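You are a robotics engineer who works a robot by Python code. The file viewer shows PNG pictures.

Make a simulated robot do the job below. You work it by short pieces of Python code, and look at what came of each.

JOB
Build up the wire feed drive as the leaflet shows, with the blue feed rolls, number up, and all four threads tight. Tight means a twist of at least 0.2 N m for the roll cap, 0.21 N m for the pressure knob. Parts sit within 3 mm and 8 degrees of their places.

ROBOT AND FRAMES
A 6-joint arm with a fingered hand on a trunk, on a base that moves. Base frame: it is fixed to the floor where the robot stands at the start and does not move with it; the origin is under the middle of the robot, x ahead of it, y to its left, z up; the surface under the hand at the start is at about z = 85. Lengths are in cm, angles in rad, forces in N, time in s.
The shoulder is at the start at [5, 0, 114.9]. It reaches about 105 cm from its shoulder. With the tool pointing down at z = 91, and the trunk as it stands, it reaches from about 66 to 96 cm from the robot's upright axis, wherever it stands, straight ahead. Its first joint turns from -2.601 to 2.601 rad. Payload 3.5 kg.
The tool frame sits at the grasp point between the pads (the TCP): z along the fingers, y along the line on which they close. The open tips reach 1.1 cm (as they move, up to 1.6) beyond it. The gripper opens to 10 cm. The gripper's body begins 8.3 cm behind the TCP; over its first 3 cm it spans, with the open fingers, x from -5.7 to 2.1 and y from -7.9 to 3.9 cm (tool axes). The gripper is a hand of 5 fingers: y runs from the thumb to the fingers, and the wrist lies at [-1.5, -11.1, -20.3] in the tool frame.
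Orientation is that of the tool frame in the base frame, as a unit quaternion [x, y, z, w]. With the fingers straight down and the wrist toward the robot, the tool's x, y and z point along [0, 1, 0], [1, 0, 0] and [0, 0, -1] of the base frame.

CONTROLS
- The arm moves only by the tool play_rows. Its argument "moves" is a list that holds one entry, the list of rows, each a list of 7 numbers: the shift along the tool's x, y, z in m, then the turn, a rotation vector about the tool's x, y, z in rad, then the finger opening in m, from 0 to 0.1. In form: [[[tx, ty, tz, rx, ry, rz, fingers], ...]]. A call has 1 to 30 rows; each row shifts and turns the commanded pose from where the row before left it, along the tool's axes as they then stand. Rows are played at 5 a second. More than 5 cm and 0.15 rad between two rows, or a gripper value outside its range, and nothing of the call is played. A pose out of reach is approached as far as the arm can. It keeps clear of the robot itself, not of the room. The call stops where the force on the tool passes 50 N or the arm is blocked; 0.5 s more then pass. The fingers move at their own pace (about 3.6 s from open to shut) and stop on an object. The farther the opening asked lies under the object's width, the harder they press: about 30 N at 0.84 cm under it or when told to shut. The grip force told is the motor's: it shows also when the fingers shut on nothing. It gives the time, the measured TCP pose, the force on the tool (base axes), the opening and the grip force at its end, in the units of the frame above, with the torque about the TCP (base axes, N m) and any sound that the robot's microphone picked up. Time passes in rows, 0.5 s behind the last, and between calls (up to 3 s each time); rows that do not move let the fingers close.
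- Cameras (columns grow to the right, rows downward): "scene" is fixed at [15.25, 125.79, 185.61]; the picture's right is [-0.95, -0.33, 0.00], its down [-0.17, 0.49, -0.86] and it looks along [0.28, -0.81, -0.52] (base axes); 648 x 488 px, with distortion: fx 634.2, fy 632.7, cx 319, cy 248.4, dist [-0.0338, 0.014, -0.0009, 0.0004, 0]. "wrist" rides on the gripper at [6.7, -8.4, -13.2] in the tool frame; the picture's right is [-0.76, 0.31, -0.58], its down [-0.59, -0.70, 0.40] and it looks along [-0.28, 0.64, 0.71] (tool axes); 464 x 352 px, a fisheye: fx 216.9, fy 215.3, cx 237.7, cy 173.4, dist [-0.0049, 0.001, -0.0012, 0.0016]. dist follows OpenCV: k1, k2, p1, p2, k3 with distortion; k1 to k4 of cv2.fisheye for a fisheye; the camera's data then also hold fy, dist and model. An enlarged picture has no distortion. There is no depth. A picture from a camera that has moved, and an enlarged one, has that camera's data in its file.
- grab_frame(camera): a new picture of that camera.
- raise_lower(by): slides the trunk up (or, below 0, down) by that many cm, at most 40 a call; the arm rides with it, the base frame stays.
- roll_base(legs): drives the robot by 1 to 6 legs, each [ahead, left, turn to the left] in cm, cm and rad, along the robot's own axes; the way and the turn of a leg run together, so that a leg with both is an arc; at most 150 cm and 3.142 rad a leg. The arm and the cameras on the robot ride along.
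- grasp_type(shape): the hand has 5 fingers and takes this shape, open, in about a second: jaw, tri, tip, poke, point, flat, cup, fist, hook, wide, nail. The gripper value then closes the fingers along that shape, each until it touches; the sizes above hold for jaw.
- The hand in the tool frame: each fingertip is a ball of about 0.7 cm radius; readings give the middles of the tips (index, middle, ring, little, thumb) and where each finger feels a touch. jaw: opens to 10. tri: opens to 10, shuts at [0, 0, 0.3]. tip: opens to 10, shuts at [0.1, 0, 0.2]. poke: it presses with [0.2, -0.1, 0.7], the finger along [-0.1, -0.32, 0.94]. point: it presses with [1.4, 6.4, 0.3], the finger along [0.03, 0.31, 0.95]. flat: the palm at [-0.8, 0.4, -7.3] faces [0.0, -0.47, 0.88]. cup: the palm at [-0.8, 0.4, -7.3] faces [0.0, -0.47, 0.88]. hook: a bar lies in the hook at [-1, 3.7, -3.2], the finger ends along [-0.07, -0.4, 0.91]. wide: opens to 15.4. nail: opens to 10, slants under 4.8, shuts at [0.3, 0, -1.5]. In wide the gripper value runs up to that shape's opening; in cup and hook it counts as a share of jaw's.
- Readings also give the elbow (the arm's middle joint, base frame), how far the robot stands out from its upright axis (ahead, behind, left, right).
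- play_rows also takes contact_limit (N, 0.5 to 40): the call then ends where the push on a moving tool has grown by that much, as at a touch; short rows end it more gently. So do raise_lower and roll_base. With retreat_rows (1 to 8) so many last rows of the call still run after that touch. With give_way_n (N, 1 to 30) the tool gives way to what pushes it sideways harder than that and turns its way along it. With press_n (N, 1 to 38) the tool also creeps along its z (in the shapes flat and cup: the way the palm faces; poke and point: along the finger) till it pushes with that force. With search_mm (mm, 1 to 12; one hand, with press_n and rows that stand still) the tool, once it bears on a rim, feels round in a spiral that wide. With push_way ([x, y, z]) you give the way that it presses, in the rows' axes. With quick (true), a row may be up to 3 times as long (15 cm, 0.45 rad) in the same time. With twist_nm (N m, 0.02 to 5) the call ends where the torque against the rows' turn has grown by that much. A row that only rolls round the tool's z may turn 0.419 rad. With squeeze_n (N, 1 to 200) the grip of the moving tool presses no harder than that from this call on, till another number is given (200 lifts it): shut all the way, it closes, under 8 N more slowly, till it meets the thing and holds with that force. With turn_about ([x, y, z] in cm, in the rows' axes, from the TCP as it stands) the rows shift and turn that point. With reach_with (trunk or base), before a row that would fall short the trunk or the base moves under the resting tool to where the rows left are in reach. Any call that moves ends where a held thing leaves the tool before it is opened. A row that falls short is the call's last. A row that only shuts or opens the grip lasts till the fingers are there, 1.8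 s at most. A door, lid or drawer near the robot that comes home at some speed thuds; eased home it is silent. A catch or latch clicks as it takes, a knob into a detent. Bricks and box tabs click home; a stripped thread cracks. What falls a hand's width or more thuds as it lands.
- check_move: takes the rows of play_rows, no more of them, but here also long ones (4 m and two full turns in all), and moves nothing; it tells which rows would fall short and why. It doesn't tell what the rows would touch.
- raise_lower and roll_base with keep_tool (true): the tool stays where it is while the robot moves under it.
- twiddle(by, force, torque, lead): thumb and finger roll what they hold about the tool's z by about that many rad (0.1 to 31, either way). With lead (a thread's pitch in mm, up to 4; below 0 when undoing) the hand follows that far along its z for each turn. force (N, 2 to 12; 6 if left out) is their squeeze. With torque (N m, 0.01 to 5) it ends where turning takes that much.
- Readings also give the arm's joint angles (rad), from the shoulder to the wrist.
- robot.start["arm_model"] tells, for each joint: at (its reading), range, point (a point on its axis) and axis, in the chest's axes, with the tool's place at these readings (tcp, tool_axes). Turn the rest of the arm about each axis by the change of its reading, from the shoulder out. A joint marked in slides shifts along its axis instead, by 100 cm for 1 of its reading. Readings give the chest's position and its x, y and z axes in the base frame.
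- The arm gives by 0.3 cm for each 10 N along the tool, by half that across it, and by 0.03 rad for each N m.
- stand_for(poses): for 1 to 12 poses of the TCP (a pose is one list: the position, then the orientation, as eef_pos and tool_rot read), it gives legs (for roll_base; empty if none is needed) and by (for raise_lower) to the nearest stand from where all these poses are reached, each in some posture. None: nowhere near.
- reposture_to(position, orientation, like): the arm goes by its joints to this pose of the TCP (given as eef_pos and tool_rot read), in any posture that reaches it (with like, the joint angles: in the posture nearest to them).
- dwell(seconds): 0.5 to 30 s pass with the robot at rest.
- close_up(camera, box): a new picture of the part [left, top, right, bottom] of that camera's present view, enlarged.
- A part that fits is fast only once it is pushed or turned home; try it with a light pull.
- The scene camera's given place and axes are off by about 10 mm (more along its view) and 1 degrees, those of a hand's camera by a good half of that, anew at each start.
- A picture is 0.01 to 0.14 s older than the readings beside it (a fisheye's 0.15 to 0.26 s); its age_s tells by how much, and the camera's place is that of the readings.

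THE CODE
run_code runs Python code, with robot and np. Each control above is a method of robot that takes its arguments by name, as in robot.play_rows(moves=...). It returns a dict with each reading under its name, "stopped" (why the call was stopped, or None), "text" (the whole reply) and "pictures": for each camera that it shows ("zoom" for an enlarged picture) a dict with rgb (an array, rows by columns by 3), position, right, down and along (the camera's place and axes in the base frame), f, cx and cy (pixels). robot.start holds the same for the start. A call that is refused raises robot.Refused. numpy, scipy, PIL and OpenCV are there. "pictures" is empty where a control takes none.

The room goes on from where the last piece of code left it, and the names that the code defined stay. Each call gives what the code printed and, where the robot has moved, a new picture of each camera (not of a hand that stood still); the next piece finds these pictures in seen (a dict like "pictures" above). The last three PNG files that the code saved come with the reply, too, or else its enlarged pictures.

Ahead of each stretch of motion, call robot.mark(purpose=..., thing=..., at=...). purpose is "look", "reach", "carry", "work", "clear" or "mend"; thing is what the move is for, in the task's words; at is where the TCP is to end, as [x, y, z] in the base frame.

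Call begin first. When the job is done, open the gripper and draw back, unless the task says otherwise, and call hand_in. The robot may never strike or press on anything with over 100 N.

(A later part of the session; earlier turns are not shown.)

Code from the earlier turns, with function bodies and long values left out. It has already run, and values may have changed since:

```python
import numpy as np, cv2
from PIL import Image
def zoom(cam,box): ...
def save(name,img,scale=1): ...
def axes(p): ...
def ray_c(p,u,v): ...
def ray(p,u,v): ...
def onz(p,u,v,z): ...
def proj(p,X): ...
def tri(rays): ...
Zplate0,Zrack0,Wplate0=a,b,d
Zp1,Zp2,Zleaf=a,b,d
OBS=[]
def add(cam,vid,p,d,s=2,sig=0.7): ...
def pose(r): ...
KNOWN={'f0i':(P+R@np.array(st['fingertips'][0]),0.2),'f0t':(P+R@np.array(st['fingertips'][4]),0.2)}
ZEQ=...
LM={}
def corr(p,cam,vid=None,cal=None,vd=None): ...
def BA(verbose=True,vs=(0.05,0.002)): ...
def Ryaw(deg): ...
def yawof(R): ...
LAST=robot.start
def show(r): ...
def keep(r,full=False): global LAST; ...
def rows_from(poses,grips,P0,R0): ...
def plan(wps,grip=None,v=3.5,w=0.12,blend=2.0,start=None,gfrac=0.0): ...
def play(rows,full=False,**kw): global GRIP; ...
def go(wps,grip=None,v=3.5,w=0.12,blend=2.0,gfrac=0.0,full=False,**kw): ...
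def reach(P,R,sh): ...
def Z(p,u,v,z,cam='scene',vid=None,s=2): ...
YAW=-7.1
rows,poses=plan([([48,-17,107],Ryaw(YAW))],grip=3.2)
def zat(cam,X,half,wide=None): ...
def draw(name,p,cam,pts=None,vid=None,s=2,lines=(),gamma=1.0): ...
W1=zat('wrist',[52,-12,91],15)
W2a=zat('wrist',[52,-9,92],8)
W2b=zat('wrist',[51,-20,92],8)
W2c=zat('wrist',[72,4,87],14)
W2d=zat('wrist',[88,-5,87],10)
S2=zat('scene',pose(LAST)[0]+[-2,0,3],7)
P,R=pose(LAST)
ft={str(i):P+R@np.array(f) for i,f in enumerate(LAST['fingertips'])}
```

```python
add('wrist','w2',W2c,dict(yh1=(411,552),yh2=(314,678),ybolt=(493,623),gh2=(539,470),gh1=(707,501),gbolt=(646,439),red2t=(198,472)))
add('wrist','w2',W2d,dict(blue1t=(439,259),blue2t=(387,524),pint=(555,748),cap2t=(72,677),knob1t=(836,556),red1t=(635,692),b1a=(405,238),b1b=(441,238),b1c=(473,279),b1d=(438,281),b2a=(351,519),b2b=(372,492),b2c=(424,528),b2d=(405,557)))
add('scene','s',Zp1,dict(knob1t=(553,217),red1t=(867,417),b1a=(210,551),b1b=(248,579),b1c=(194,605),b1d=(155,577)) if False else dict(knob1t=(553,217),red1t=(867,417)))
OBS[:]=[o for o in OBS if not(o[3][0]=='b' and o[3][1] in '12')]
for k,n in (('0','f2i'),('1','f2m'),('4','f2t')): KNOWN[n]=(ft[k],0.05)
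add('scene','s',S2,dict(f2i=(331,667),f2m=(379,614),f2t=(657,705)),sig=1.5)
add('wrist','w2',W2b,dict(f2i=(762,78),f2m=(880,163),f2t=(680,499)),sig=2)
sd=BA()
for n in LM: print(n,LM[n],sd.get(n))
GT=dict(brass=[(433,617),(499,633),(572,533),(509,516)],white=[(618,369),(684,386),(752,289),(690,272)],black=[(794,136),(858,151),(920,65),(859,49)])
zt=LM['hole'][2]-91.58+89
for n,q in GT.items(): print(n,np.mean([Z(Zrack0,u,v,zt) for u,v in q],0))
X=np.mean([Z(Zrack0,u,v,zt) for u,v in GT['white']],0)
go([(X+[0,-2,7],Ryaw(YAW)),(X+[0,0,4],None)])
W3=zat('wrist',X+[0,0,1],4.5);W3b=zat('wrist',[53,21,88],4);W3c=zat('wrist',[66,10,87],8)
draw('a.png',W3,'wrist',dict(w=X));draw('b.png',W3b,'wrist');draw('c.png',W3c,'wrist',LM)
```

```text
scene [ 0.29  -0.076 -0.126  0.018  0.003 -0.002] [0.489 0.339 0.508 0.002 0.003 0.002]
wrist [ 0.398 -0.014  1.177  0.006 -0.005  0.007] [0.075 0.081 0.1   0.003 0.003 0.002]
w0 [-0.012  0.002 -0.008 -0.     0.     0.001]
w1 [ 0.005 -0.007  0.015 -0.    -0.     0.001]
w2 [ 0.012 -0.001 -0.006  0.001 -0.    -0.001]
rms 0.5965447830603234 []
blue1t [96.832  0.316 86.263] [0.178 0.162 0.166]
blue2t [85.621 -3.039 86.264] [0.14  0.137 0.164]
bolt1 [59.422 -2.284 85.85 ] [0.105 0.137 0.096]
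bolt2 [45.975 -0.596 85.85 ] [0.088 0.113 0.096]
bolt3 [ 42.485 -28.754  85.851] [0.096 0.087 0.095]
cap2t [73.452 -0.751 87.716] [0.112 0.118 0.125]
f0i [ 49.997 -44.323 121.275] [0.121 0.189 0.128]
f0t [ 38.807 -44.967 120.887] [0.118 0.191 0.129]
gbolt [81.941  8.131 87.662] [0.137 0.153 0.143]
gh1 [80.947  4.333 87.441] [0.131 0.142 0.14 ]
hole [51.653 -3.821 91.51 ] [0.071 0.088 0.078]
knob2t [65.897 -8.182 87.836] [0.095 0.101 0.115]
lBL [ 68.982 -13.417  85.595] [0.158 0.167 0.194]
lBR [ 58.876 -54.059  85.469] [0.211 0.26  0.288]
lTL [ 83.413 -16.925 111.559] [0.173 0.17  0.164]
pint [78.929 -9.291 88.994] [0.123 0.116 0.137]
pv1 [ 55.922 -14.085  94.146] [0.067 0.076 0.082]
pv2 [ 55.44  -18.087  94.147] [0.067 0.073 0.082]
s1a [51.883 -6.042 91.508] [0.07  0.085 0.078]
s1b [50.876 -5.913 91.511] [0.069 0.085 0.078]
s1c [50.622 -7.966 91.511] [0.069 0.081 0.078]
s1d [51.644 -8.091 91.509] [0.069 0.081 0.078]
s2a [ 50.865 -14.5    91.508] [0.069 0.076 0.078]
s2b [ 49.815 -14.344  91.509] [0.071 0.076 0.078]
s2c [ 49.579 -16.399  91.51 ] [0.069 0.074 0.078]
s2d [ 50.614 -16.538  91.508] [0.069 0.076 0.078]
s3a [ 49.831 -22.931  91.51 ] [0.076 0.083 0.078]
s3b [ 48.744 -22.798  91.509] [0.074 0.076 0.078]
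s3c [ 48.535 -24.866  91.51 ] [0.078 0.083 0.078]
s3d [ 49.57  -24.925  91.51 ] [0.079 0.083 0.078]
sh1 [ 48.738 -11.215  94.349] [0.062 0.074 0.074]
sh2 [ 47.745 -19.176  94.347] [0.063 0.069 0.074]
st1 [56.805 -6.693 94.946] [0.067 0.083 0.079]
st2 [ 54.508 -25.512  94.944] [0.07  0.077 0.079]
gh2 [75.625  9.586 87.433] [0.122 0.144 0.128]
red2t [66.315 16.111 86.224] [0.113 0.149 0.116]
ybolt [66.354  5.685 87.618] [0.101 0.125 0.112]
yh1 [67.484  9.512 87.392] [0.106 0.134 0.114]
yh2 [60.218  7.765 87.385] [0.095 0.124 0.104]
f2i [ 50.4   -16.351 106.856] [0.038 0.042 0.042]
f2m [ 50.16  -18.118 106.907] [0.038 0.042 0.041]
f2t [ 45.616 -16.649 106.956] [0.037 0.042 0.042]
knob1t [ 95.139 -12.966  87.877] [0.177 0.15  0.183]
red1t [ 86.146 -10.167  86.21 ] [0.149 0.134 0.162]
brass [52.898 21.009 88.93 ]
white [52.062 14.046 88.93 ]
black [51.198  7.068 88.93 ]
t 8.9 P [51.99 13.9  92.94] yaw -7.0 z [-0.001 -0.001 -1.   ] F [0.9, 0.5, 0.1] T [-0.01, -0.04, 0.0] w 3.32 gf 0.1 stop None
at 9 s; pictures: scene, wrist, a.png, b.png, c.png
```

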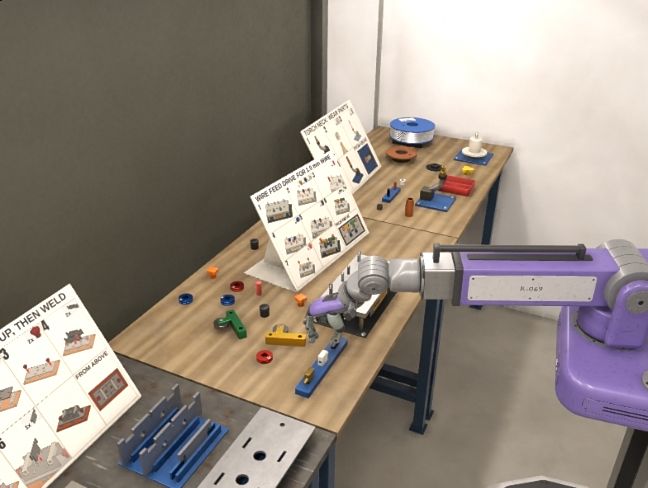

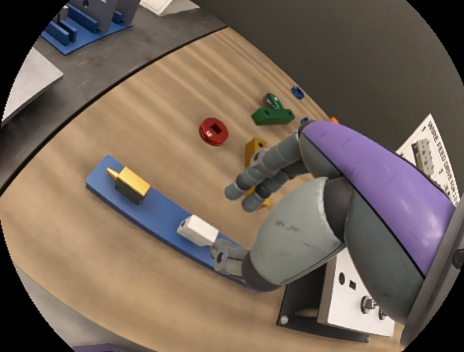

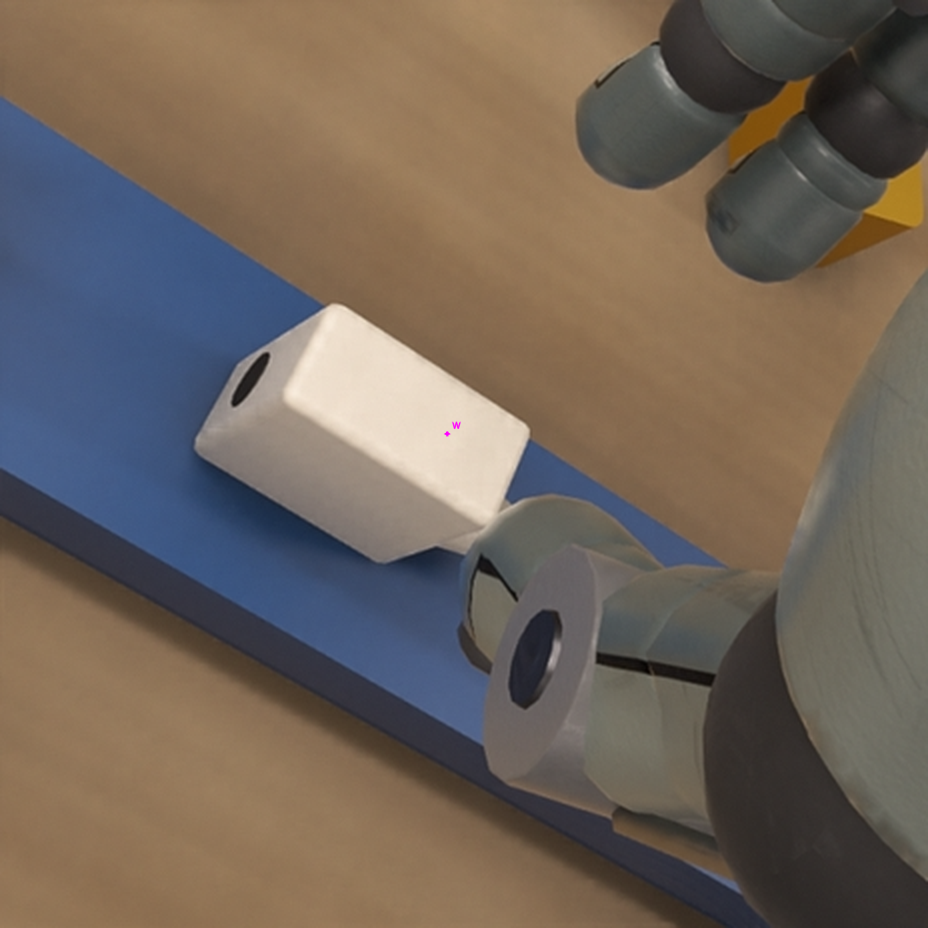

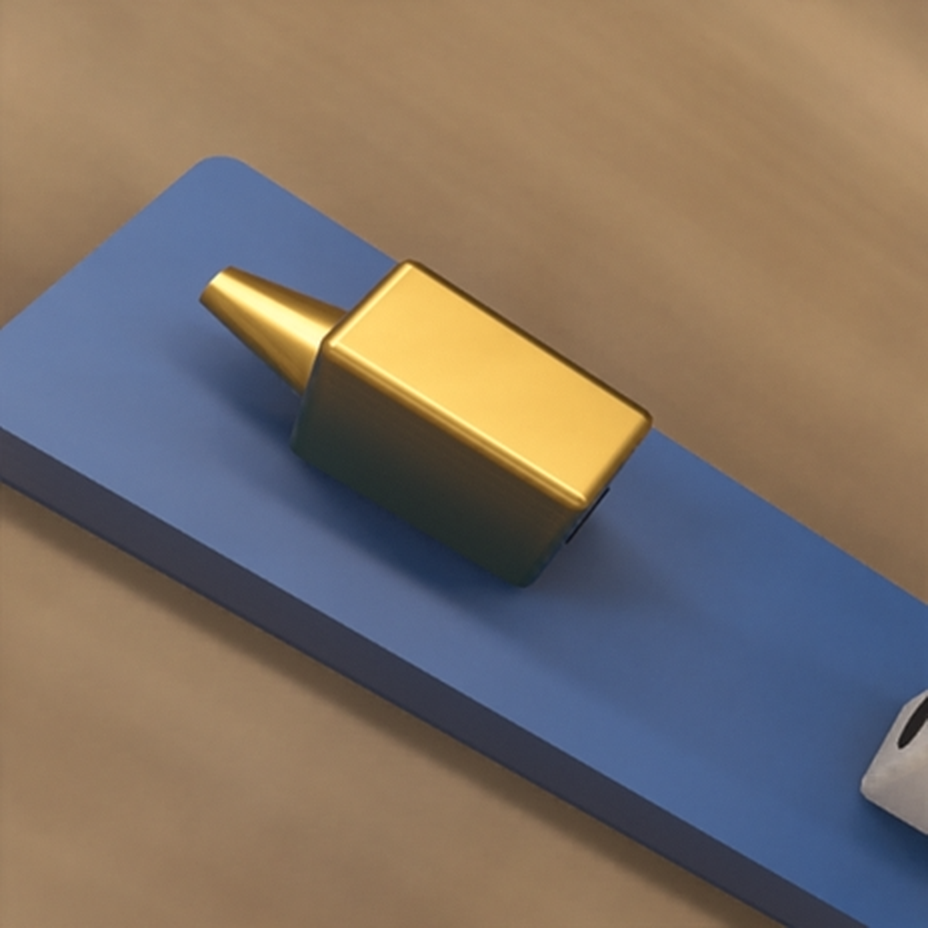

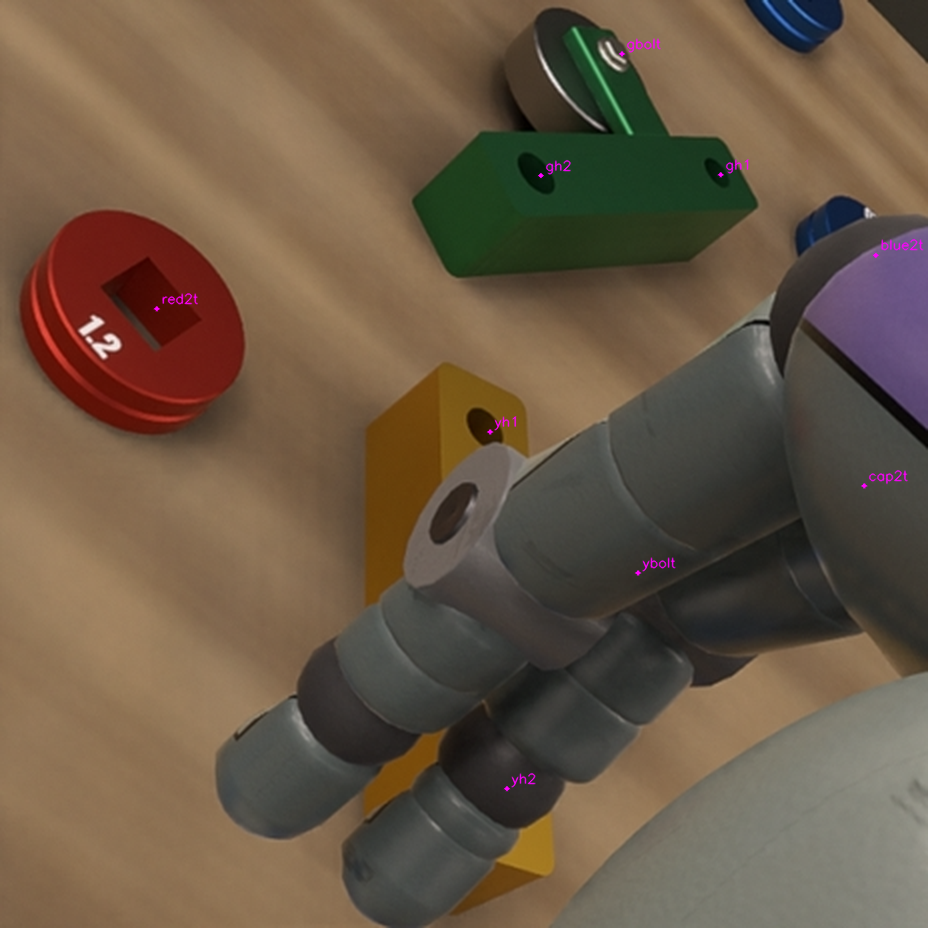

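```python
add('wrist','w3',W3c,dict(red2t=(152,304),yh1=(485,427),gh2=(536,173),gh1=(717,172),gbolt=(617,51)))
add('wrist','w3',W3,dict(wA=(335,300),wB=(284,399),wC=(491,526),wD=(533,428)),sig=1.5)
add('wrist','w3',W3b,dict(rA=(408,257),rB=(325,344),rC=(585,508),rD=(656,418)),sig=1.5)
add('scene','s',Zrack0,dict(wA=(617,369),wB=(684,387),wC=(753,289),wD=(689,271),rA=(431,616),rB=(499,634),rC=(573,533),rD=(508,515)),sig=1.2)
ZEQ+= [['wA','wB','wC','wD','rA','rB','rC','rD'],['gh1','gh2','yh1','yh2'],['gbolt','ybolt']]; ZEQ[5]=['blue1t','blue2t','red1t','red2t'];ZEQ.append(['knob1t','knob2t'])
def tips():
    P,R=pose(LAST);return {n:P+R@np.array(f) for n,f in zip('imrlt',LAST['fingertips'])}
ft=tips()
for k in 'imt': KNOWN['f3'+k]=(ft[k],0.05)
add('wrist','w3',W3,dict(f3i=(637,127),f3m=(766,221),f3t=(548,581)),sig=2)
sd=BA()
for n in ['wA','wB','wC','wD','rA','rB','rC','rD','hole','red2t']: print(n,LM[n],sd[n])
S3=zat('scene',[52,14,90],5);W3d=zat('wrist',[49,-4,91],6)
draw('a.png',S3,'scene',{**ft,**LM});draw('b.png',W3d,'wrist',LM,'w3')
```

```text
scene [ 0.118 -0.114 -0.324  0.018  0.004 -0.003] [0.309 0.225 0.27  0.001 0.002 0.001]
wrist [ 0.439 -0.001  1.12   0.004 -0.006  0.007] [0.051 0.058 0.083 0.002 0.002 0.002]
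w0 [-0.003  0.001 -0.006  0.    -0.     0.   ]
w1 [ 0.007 -0.007  0.019  0.    -0.     0.001]
w2 [ 0.039  0.021 -0.024  0.001 -0.    -0.002]
w3 [-0.038 -0.021  0.01  -0.001  0.001  0.   ]
rms 0.616280120067965 []
wA [52.639 15.9   89.341] [0.059 0.063 0.088]
wB [51.408 16.021 89.342] [0.057 0.061 0.088]
wC [51.096 13.29  89.344] [0.056 0.067 0.088]
wD [52.305 13.138 89.343] [0.058 0.066 0.088]
rA [53.479 22.828 89.34 ] [0.062 0.062 0.088]
rB [52.302 22.933 89.343] [0.06  0.061 0.088]
rC [51.961 20.246 89.344] [0.059 0.059 0.088]
rD [53.134 20.11  89.342] [0.06  0.059 0.088]
hole [51.619 -3.808 91.491] [0.05  0.061 0.065]
red2t [66.303 16.143 86.178] [0.073 0.067 0.086]
at 9 s; pictures: a.png, b.png
```

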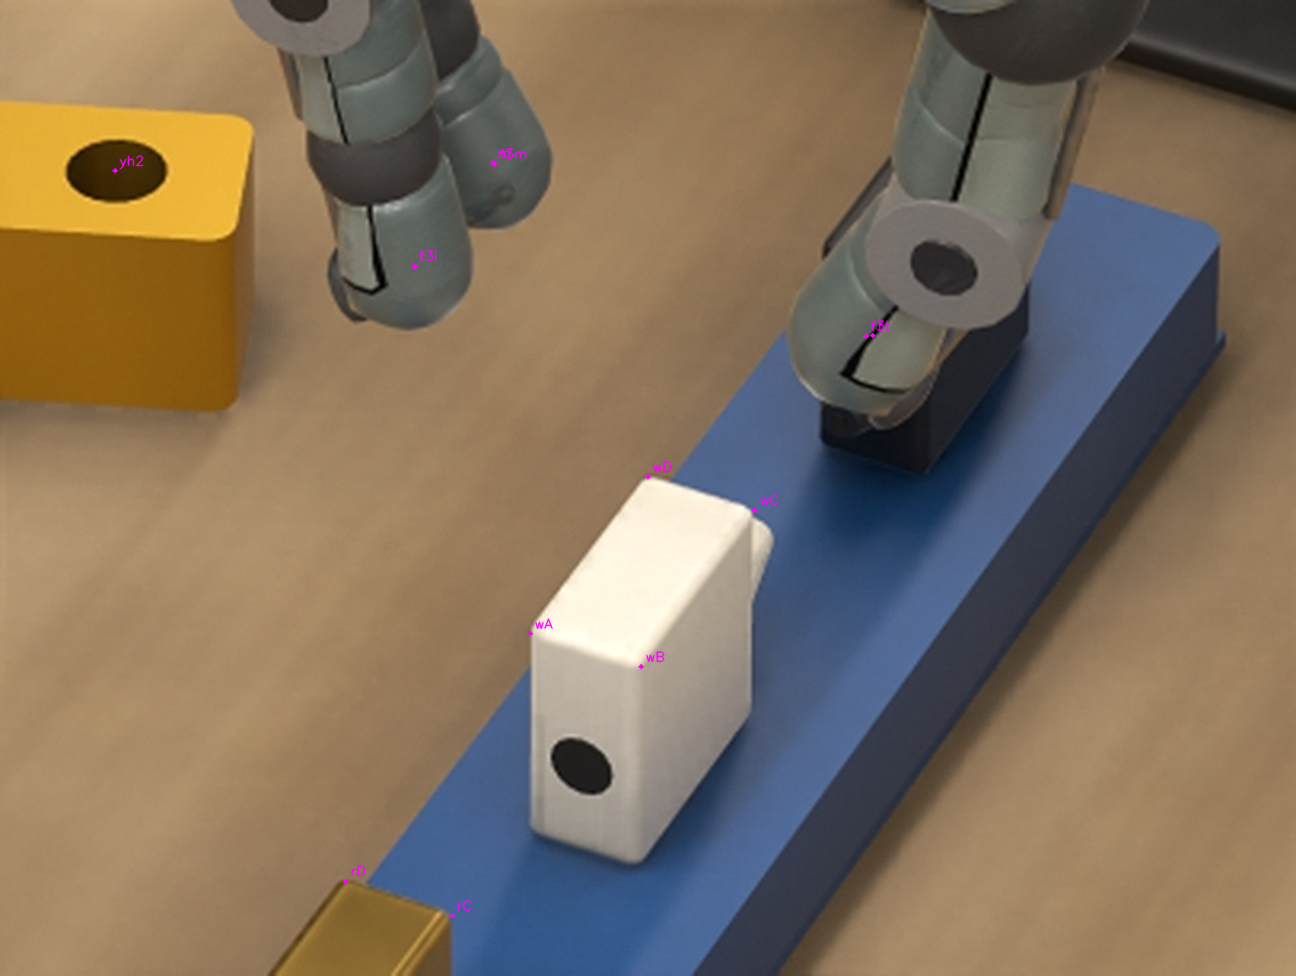

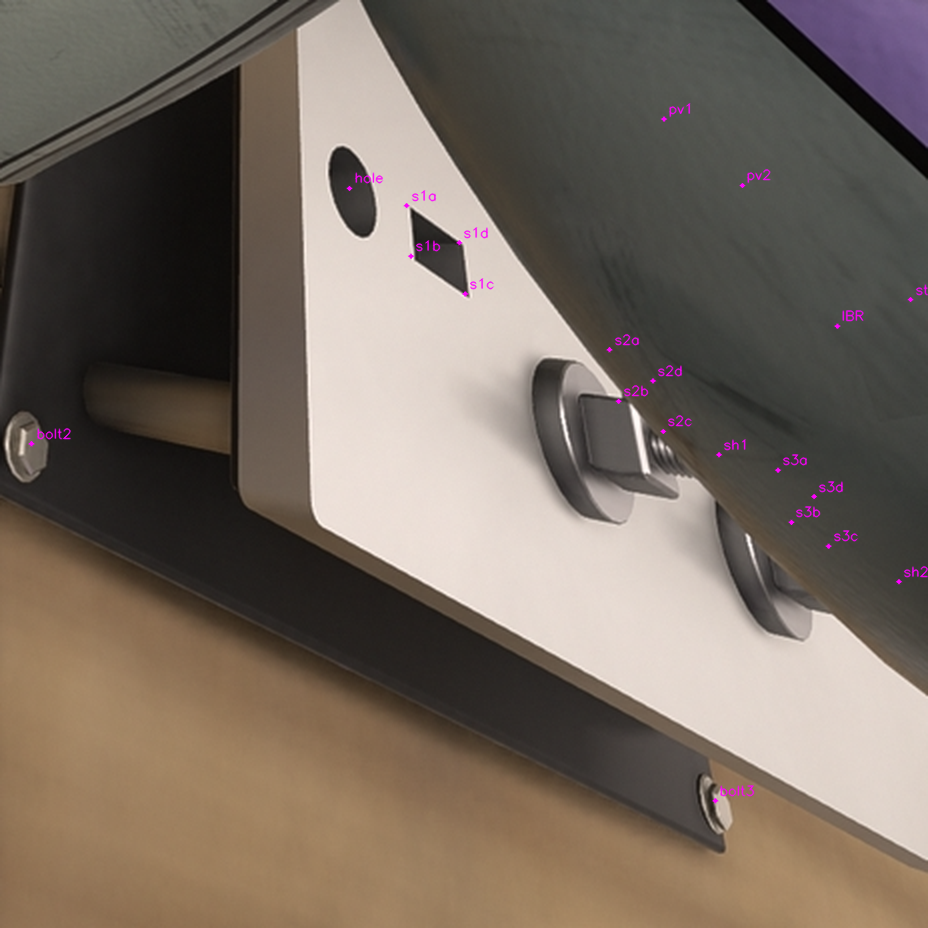

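```python
OBS[:]=[o for o in OBS if not(o[0]=='wrist' and o[3] in('f2t','f3t'))]
add('scene','s',S3,dict(f3i=(411,268),f3m=(491,166),f3t=(862,336)),sig=1.5)
add('wrist','w3',W3d,dict(hole=(353,192),s1a=(410,207),s1b=(415,260),s1c=(470,298),s1d=(463,245),bolt2=(34,448),bolt3=(722,807)))
sd=BA()
Gw=np.mean([LM['w'+k] for k in 'ABCD'],0);Gr=np.mean([LM['r'+k] for k in 'ABCD'],0);Gb=2*Gw-Gr
print(Gw,Gr,Gb,np.mean([Z(Zrack0,u,v,Gw[2]) for u,v in GT['black']],0))
d=Gr-Gw;print('rack yaw',np.degrees(np.arctan2(-d[0],d[1])))
d=LM['st1']-LM['st2'];YAW=np.degrees(np.arctan2(-d[0],d[1]));print(YAW)
ex=np.array([np.cos(np.radians(YAW)),np.sin(np.radians(YAW)),0]);ey=np.array([-ex[1],ex[0],0]);ez=np.array([0,0,1.])
O=(LM['sh1']+LM['sh2'])/2;O[2]=LM['hole'][2];print(O)
for n in LM:
    if n[0]=='s' or n[:2] in('pv','ho'): print(n,np.array([ex,ey,ez])@(LM[n]-O))
go([(Gw+[0,0,1.5],Ryaw(YAW)),(Gw+[0.05,0,-0.6],None)],v=1.5,grip=2.6,blend=1)
def shut(n=12,rows=2,**kw):
    r=play([[0,0,0,0,0,0,0.0]]*rows,squeeze_n=n,**kw)
    print([l for l in r['text'].split('\n') if l.split(':')[0] not in SKIP]);return r
SKIP={'time_s','eef_pos','tool_rot','wrist_force','wrist_torque','grip_width','grip_force','shape','elbow','trunk travel left (down, up)','robot x, y, heading','stands out','chest position','chest axes'}
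shut(14)
W4=zat('wrist',Gw,3.5);S4=zat('scene',Gw,3.5)
draw('a.png',W4,'wrist',LM);draw('b.png',S4,'scene',LM)
```

```text
scene [ 0.129 -0.211 -0.315  0.017  0.004 -0.003] [0.287 0.207 0.235 0.001 0.002 0.001]
wrist [ 0.441  0.019  1.124  0.006 -0.006  0.007] [0.051 0.055 0.075 0.002 0.001 0.001]
w0 [ 0.002  0.009 -0.012 -0.    -0.     0.   ]
w1 [ 0.01  -0.006  0.017 -0.    -0.     0.001]
w2 [ 0.029  0.021  0.     0.002  0.    -0.001]
w3 [-0.039 -0.029 -0.004 -0.    -0.     0.   ]
rms 0.6196743693349318 []
[51.841 14.622 89.389] [52.696 21.539 89.389] [50.987  7.704 89.389] [50.974  7.659 89.389]
rack yaw -7.041965355075462
-6.952196370180362
[ 48.184 -15.165  91.531]
hole [ 1.995 11.716  0.   ]
pv1 [7.493 2.04  2.628]
pv2 [ 7.5   -1.993  2.629]
s1a [ 2.507  9.543 -0.003]
s1b [1.479 9.543 0.001]
s1c [1.476 7.471 0.001]
s1d [ 2.515  7.477 -0.002]
s2a [ 2.516  1.013 -0.002]
s2b [ 1.454  1.039 -0.002]
s2c [ 1.47 -1.03 -0.  ]
s2d [ 2.514 -1.041 -0.002]
s3a [ 2.51 -7.49 -0.  ]
s3b [ 1.42  -7.484 -0.002]
s3c [ 1.457 -9.571  0.   ]
s3d [ 2.492 -9.503 -0.   ]
sh1 [0.009 4.014 2.842]
sh2 [-0.009 -4.014  2.84 ]
st1 [7.476 9.492 3.429]
st2 [ 7.476 -9.48   3.427]
t 10.3 P [51.88 14.84 88.62] yaw -7.0 z [-0.001 -0.001 -1.   ] F [-0.1, 0.5, -0.1] T [0.02, 0.0, 0.02] w 2.68 gf 0.1 stop None
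t 12.7 P [51.92 14.85 88.63] yaw -7.0 z [ 0.  0. -1.] F [1.0, 1.3, 0.8] T [0.02, 0.0, -0.01] w 0.85 gf 13.6 stop None
['mean force: [0.53, 0.2, 0.01]', 'fingertips: [[0.96, 0.99, 0.23], [-0.87, 1.08, 0.26], [-2.31, -1.91, -5.06], [-3.26, -1.77, -5.97], [-0.06, -1.2, 0.19]]', 'touch: [[0.9, 0.62, 0.37], [-0.94, 0.65, 0.4], -, -, [0.0, -0.71, 0.23]]', 'joint angles: [-0.283, 1.459, 0.0, 0.047, -0.314, -0.876, 0.536]', "joints allow a turn about the tool's z of: [2.094, -2.793]"]
at 13 s; pictures: scene, wrist, a.png, b.png
```

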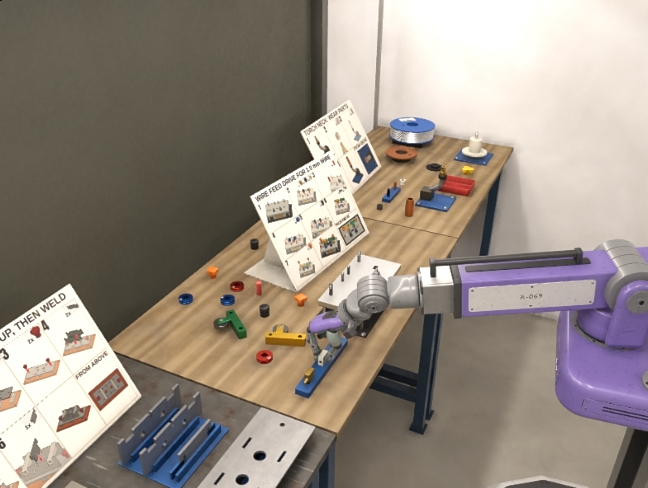

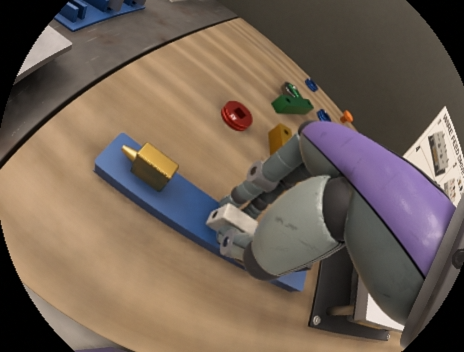

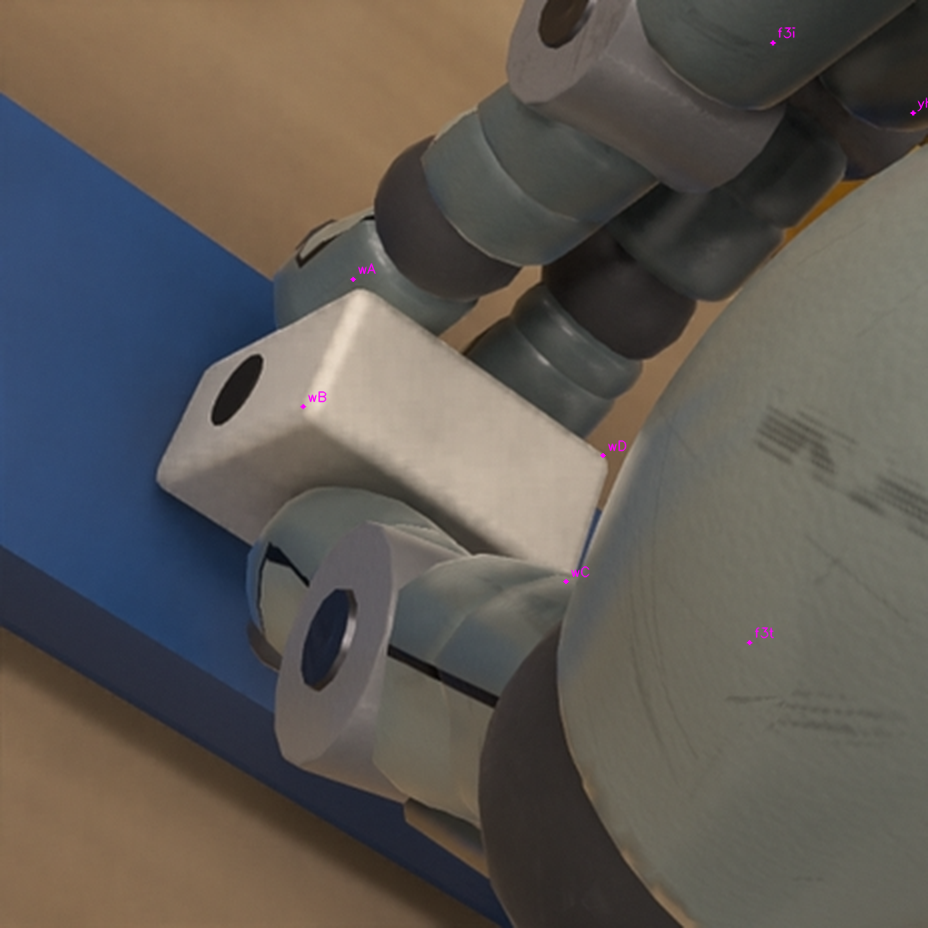

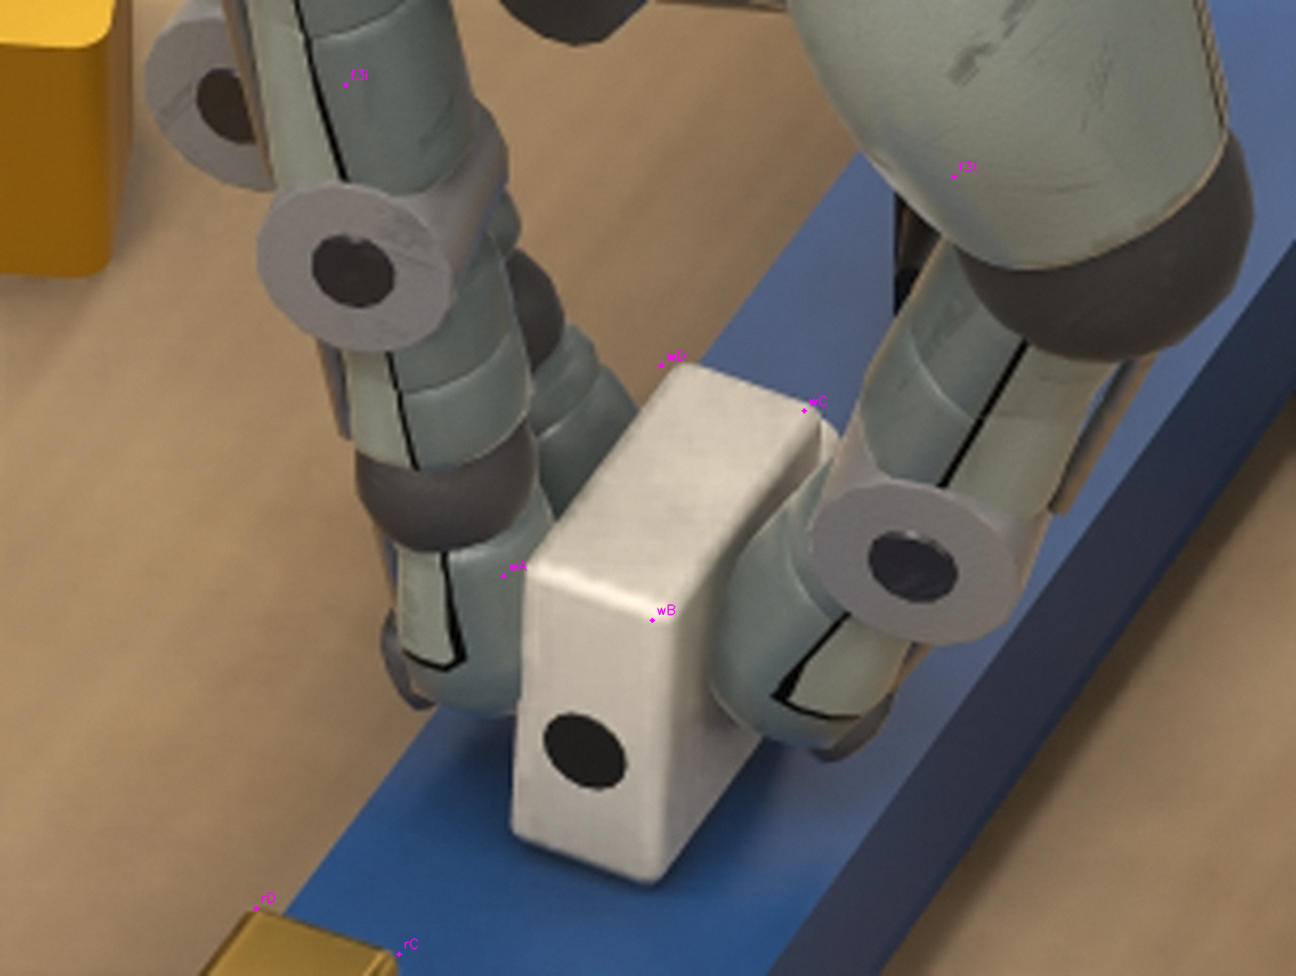

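```python
def PL(a,b,c=0): return O+a*ex+b*ey+c*ez
SL={'w':PL(1.99,8.51),'b':PL(1.99,0),'r':PL(1.99,-8.51)}
robot.mark(purpose='carry',thing='white wire guide',at=list(SL['w']+[0,0,1.9]))
P,R=pose(LAST)
go([(P+[0,0,3],None),(P+[0,-1,8],None),(SL['w']+[0.5,4,5.5],None),(SL['w']+[0,0.1,4.0],None)],v=2.5,blend=1.5,full=True)
X=SL['w']+[0,0,2]
W5=zat('wrist',X,5);S5=zat('scene',X,4.5)
draw('a.png',W5,'wrist',LM);draw('b.png',S5,'scene',LM)
```

```text
time_s: 15.5
eef_pos: [51.41, -4.13, 96.15]
tool_rot: [0.749, 0.662, 0.001, -0.001]
wrist_force: [-0.3, -0.4, -0.1]
wrist_torque: [0.05, 0.03, 0.02]
grip_width: 0.0
grip_force: 6.6
shape: tri
fingertips: [[0.9, 0.54, 0.15], [-0.79, 0.45, 0.38], [-2.29, -1.63, -4.19], [-3.3, -1.57, -4.97], [0.1, -0.54, 0.31]]
joint angles: [0.087, 1.607, 0.0, 0.023, -0.021, -0.96, 0.042]
elbow: [30.21, -3.69, 116.24]
joints allow a turn about the tool's z of: [2.094, -2.269]
trunk travel left (down, up): [-64.4, 6.6]
robot x, y, heading: [-14.95, 0.2, -0.0]
stands out: [70.4, 33.2, 31.0, 31.0]
chest position: [-14.66, 0.08, 114.88]
chest axes: [[1.0, 0.0002, -0.0007], [-0.0002, 1.0, -0.0005], [0.0007, 0.0005, 1.0]]
heard: thud
stopped in row 12: the held thing left the tool; the commanded pose is now the measured one
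at 16 s; pictures: scene, wrist, a.png, b.png
```

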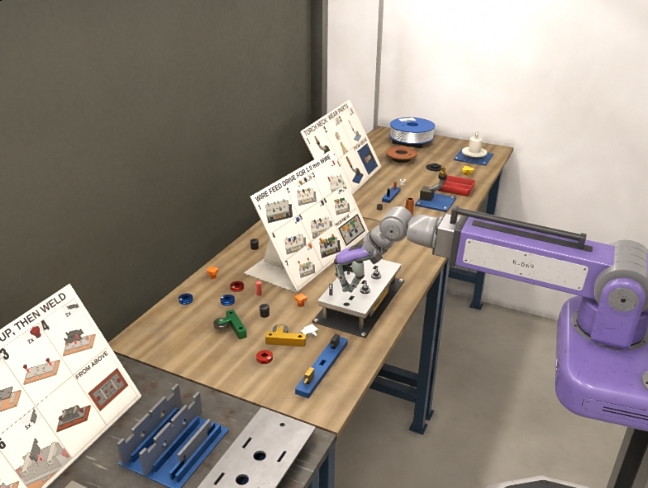

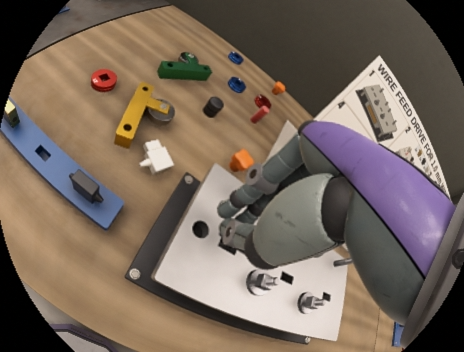

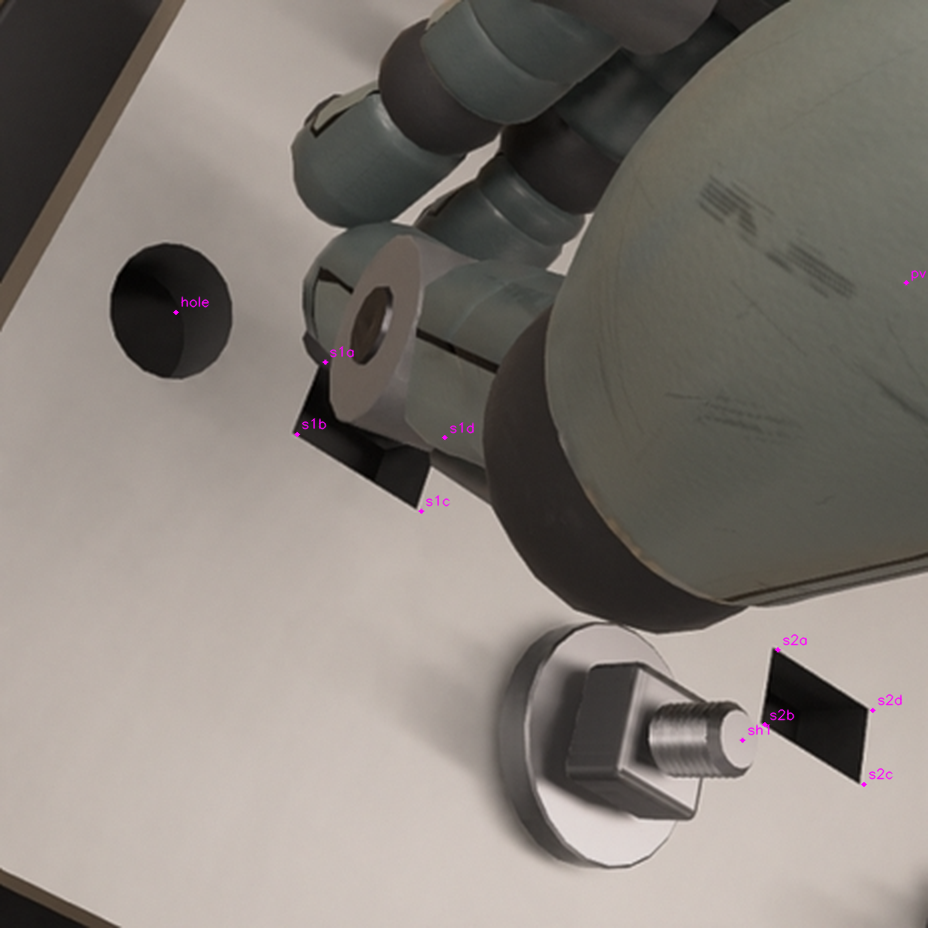

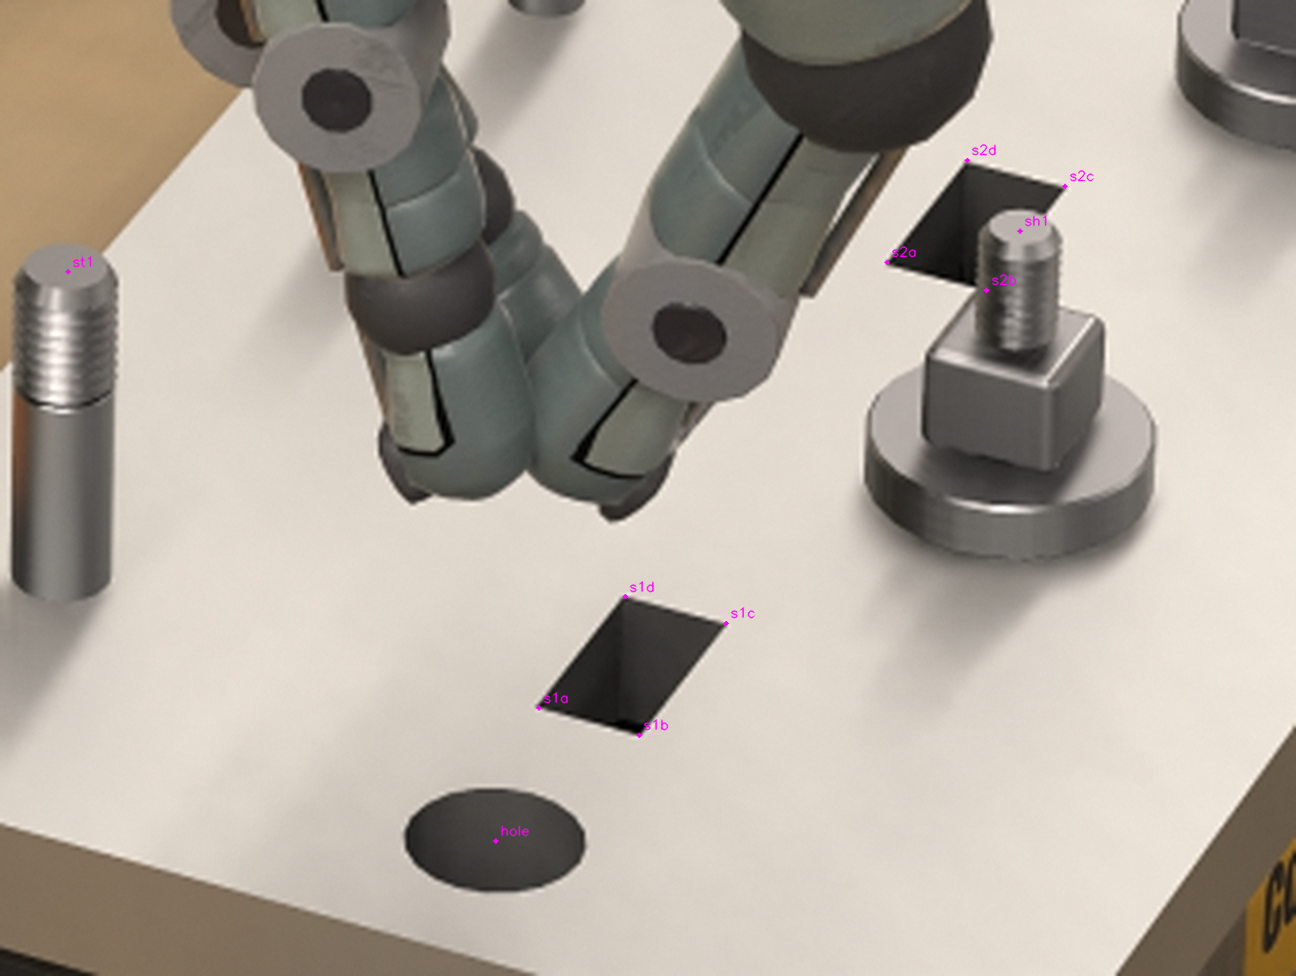

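```python
add('wrist','w5',W5,dict(hole=(171,311),s1b=(292,433),s1c=(417,510),s2a=(773,647),s2b=(761,723),s2c=(861,784),s2d=(869,709),sh1=(739,739)))
for k in list(LM):
    if k in('f2t_',): pass
X=onz(corr(seen['scene'],'scene'),310,330,85.8);print(X)
W5b=zat('wrist',X,4);S5b=zat('scene',X,4);W5c=zat('wrist',[51.3,11,87.5],5.5)
draw('a.png',W5b,'wrist');draw('b.png',S5b,'scene');draw('c.png',W5c,'wrist')
```

```text
[59.341  2.568 85.8  ]
at 16 s; pictures: a.png, b.png, c.png
```

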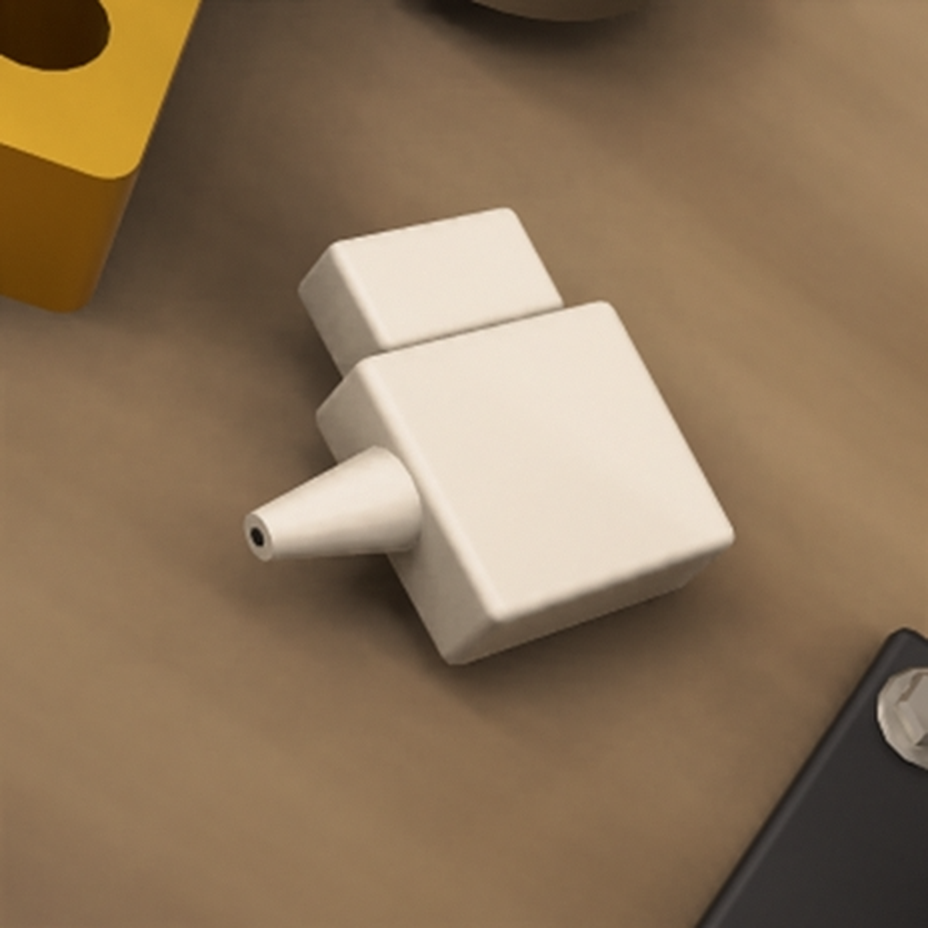

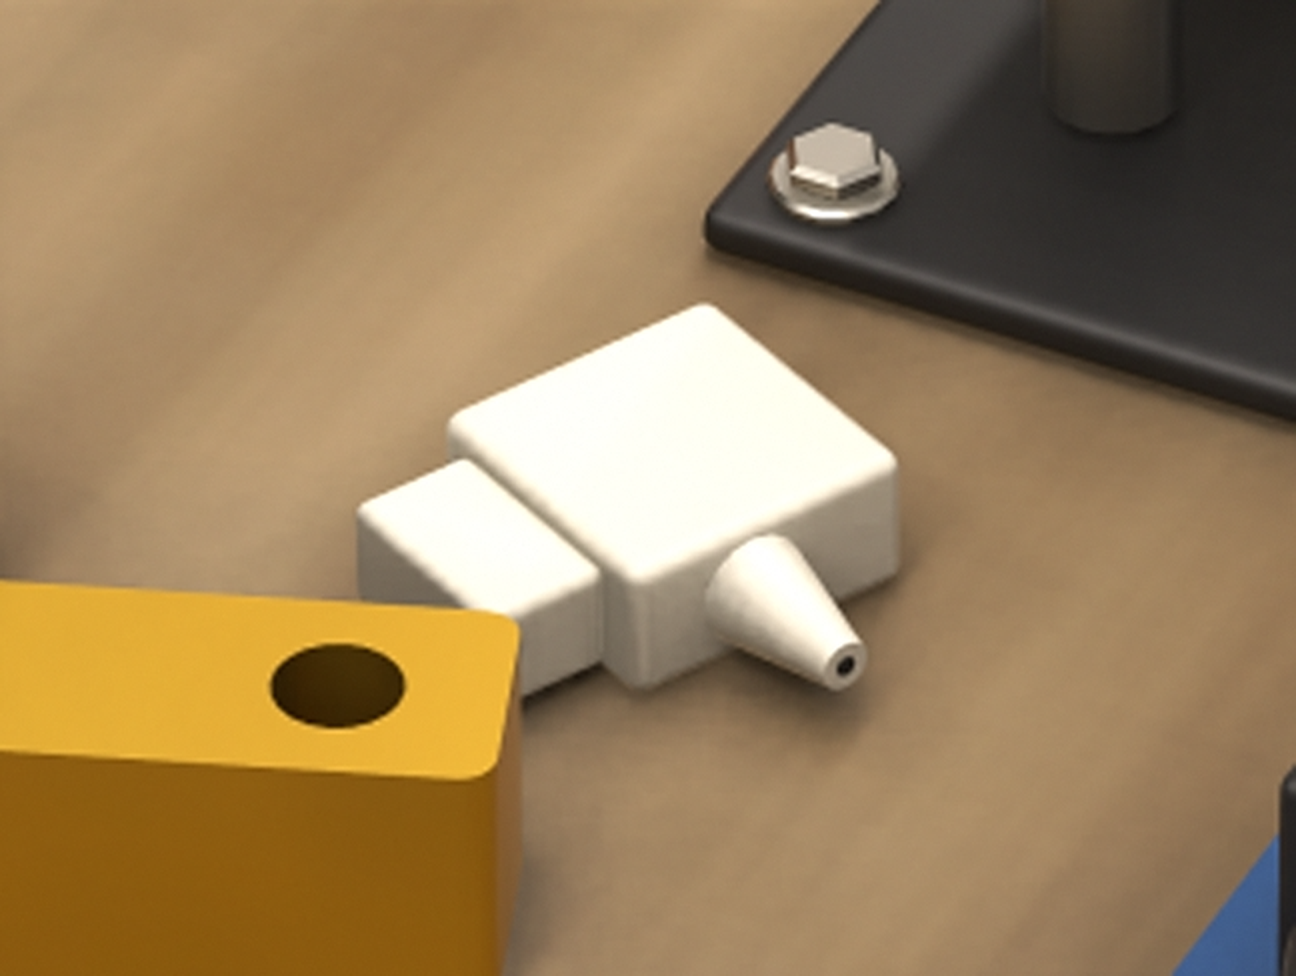

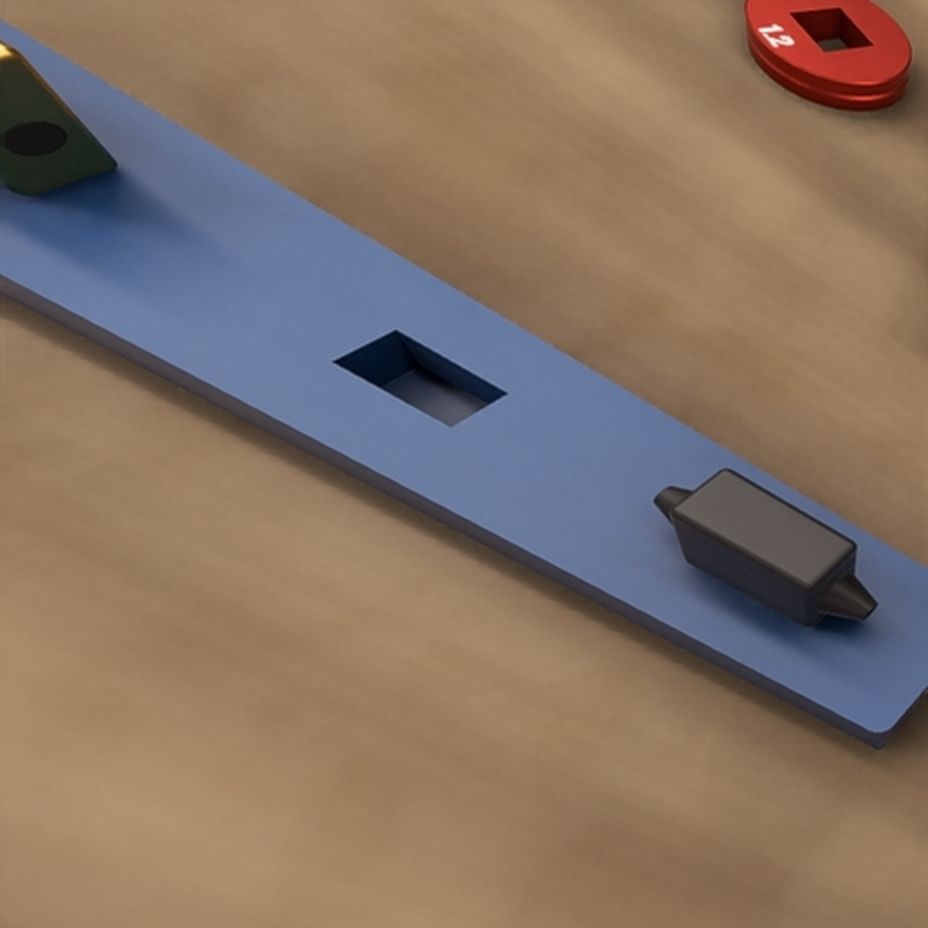

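```python
add('wrist','w5',W5c,dict(red2t=(832,30),kA=(725,467),kB=(671,511),kC=(809,590),kD=(859,544),rsa=(396,330),rsb=(332,361),rsc=(450,427),rsd=(508,394)),sig=1.2)
add('scene','s',Zrack0,dict(kA=(793,136),kB=(858,152),kC=(921,65),kD=(858,48)),sig=1.2)
ZEQ[6]+=['kA','kB','kC','kD'];ZEQ.append(['rsa','rsb','rsc','rsd']);KNOWN['rsa']=(np.array([52.5,15.6,86.8]),np.array([5,5,.05]))
sd=BA()
def RAY(p,cam,u,v,vid=None,s=2): return ray(corr(p,cam,vid),(u+.5)/s-.5,(v+.5)/s-.5)
def T2(W,uv,S,uv2,vid=None): 
    X,e=tri([RAY(W,'wrist',*uv,vid),RAY(S,'scene',*uv2)]);return X,round(2*e[0],3)
F={}
for n,a,b in [('TB',(738,536),(708,299)),('TN',(496,620),(902,461)),('BN',(360,357),(638,583)),('BB',(609,298),(444,417)),('tB',(514,205),(354,506)),('nose',(257,537),(846,666))]:
    F[n],e=T2(W5b,a,S5b,b,'w5');print(n,F[n],e)
F['tN']=Z(W5b,331,241,F['tB'][2],'wrist','w5')
gl=(F['TN']+F['BN']-F['TB']-F['BB'])/2;gh=(F['TN']+F['TB']-F['BN']-F['BB'])/2
print(gl,np.linalg.norm(gl),gh,np.linalg.norm(gh),np.degrees(np.arctan2(gl[1],gl[0])),np.degrees(np.arctan2(gh[1],gh[0])))
gl/=np.linalg.norm(gl);gh/=np.linalg.norm(gh);g0=(F['BN']+F['BB'])/2
for n in F: print(n,np.array([gl,gh,ez])@(F[n]-g0))
print([np.linalg.norm(LM[a]-LM[b]) for a,b in(('rsa','rsb'),('rsb','rsc'))],np.mean([LM['rs'+k] for k in 'abcd'],0),np.mean([LM['k'+k] for k in 'ABCD'],0),LM['hole'])
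```

```text
scene [ 0.077 -0.207 -0.344  0.017  0.004 -0.003] [0.279 0.198 0.228 0.001 0.002 0.001]
wrist [ 0.464  0.02   1.093  0.006 -0.007  0.007] [0.047 0.052 0.071 0.002 0.001 0.001]
w0 [ 0.005  0.009 -0.014 -0.    -0.     0.   ]
w1 [ 0.011 -0.006  0.015 -0.001 -0.     0.   ]
w2 [ 0.038  0.036 -0.008  0.001  0.    -0.002]
w3 [-0.033 -0.023 -0.021 -0.    -0.     0.   ]
w5 [-0.017 -0.019  0.03   0.    -0.     0.001]
rms 0.6091269296449082 []
TB [59.66   0.397 86.224] 0.207
TN [57.447  1.968 86.247] 0.34
BN [59.071  4.205 86.289] 0.562
BB [61.278  2.611 86.238] 0.365
tB [61.669  3.839 86.148] 0.481
nose [57.26   4.084 85.743] 0.46
[-2.21   1.582  0.037] 2.7181193541665682 [-1.621 -2.225 -0.028] 2.7531732958477044 144.40214482551778 -126.07735137779532
TB [-1.334  2.736 -0.039]
TN [ 1.379  2.77  -0.017]
BN [1.361 0.006 0.026]
BB [-1.361 -0.006 -0.026]
tB [-0.965 -1.227 -0.115]
nose [ 2.756  1.175 -0.521]
tN [ 0.664 -1.441 -0.115]
[np.float64(1.0364166588843418), np.float64(2.040124096051907)] [51.817 14.473 86.8  ] [50.992  7.644 89.38 ] [51.57  -3.753 91.537]
at 16 s; pictures: none, as the robot has not moved
```

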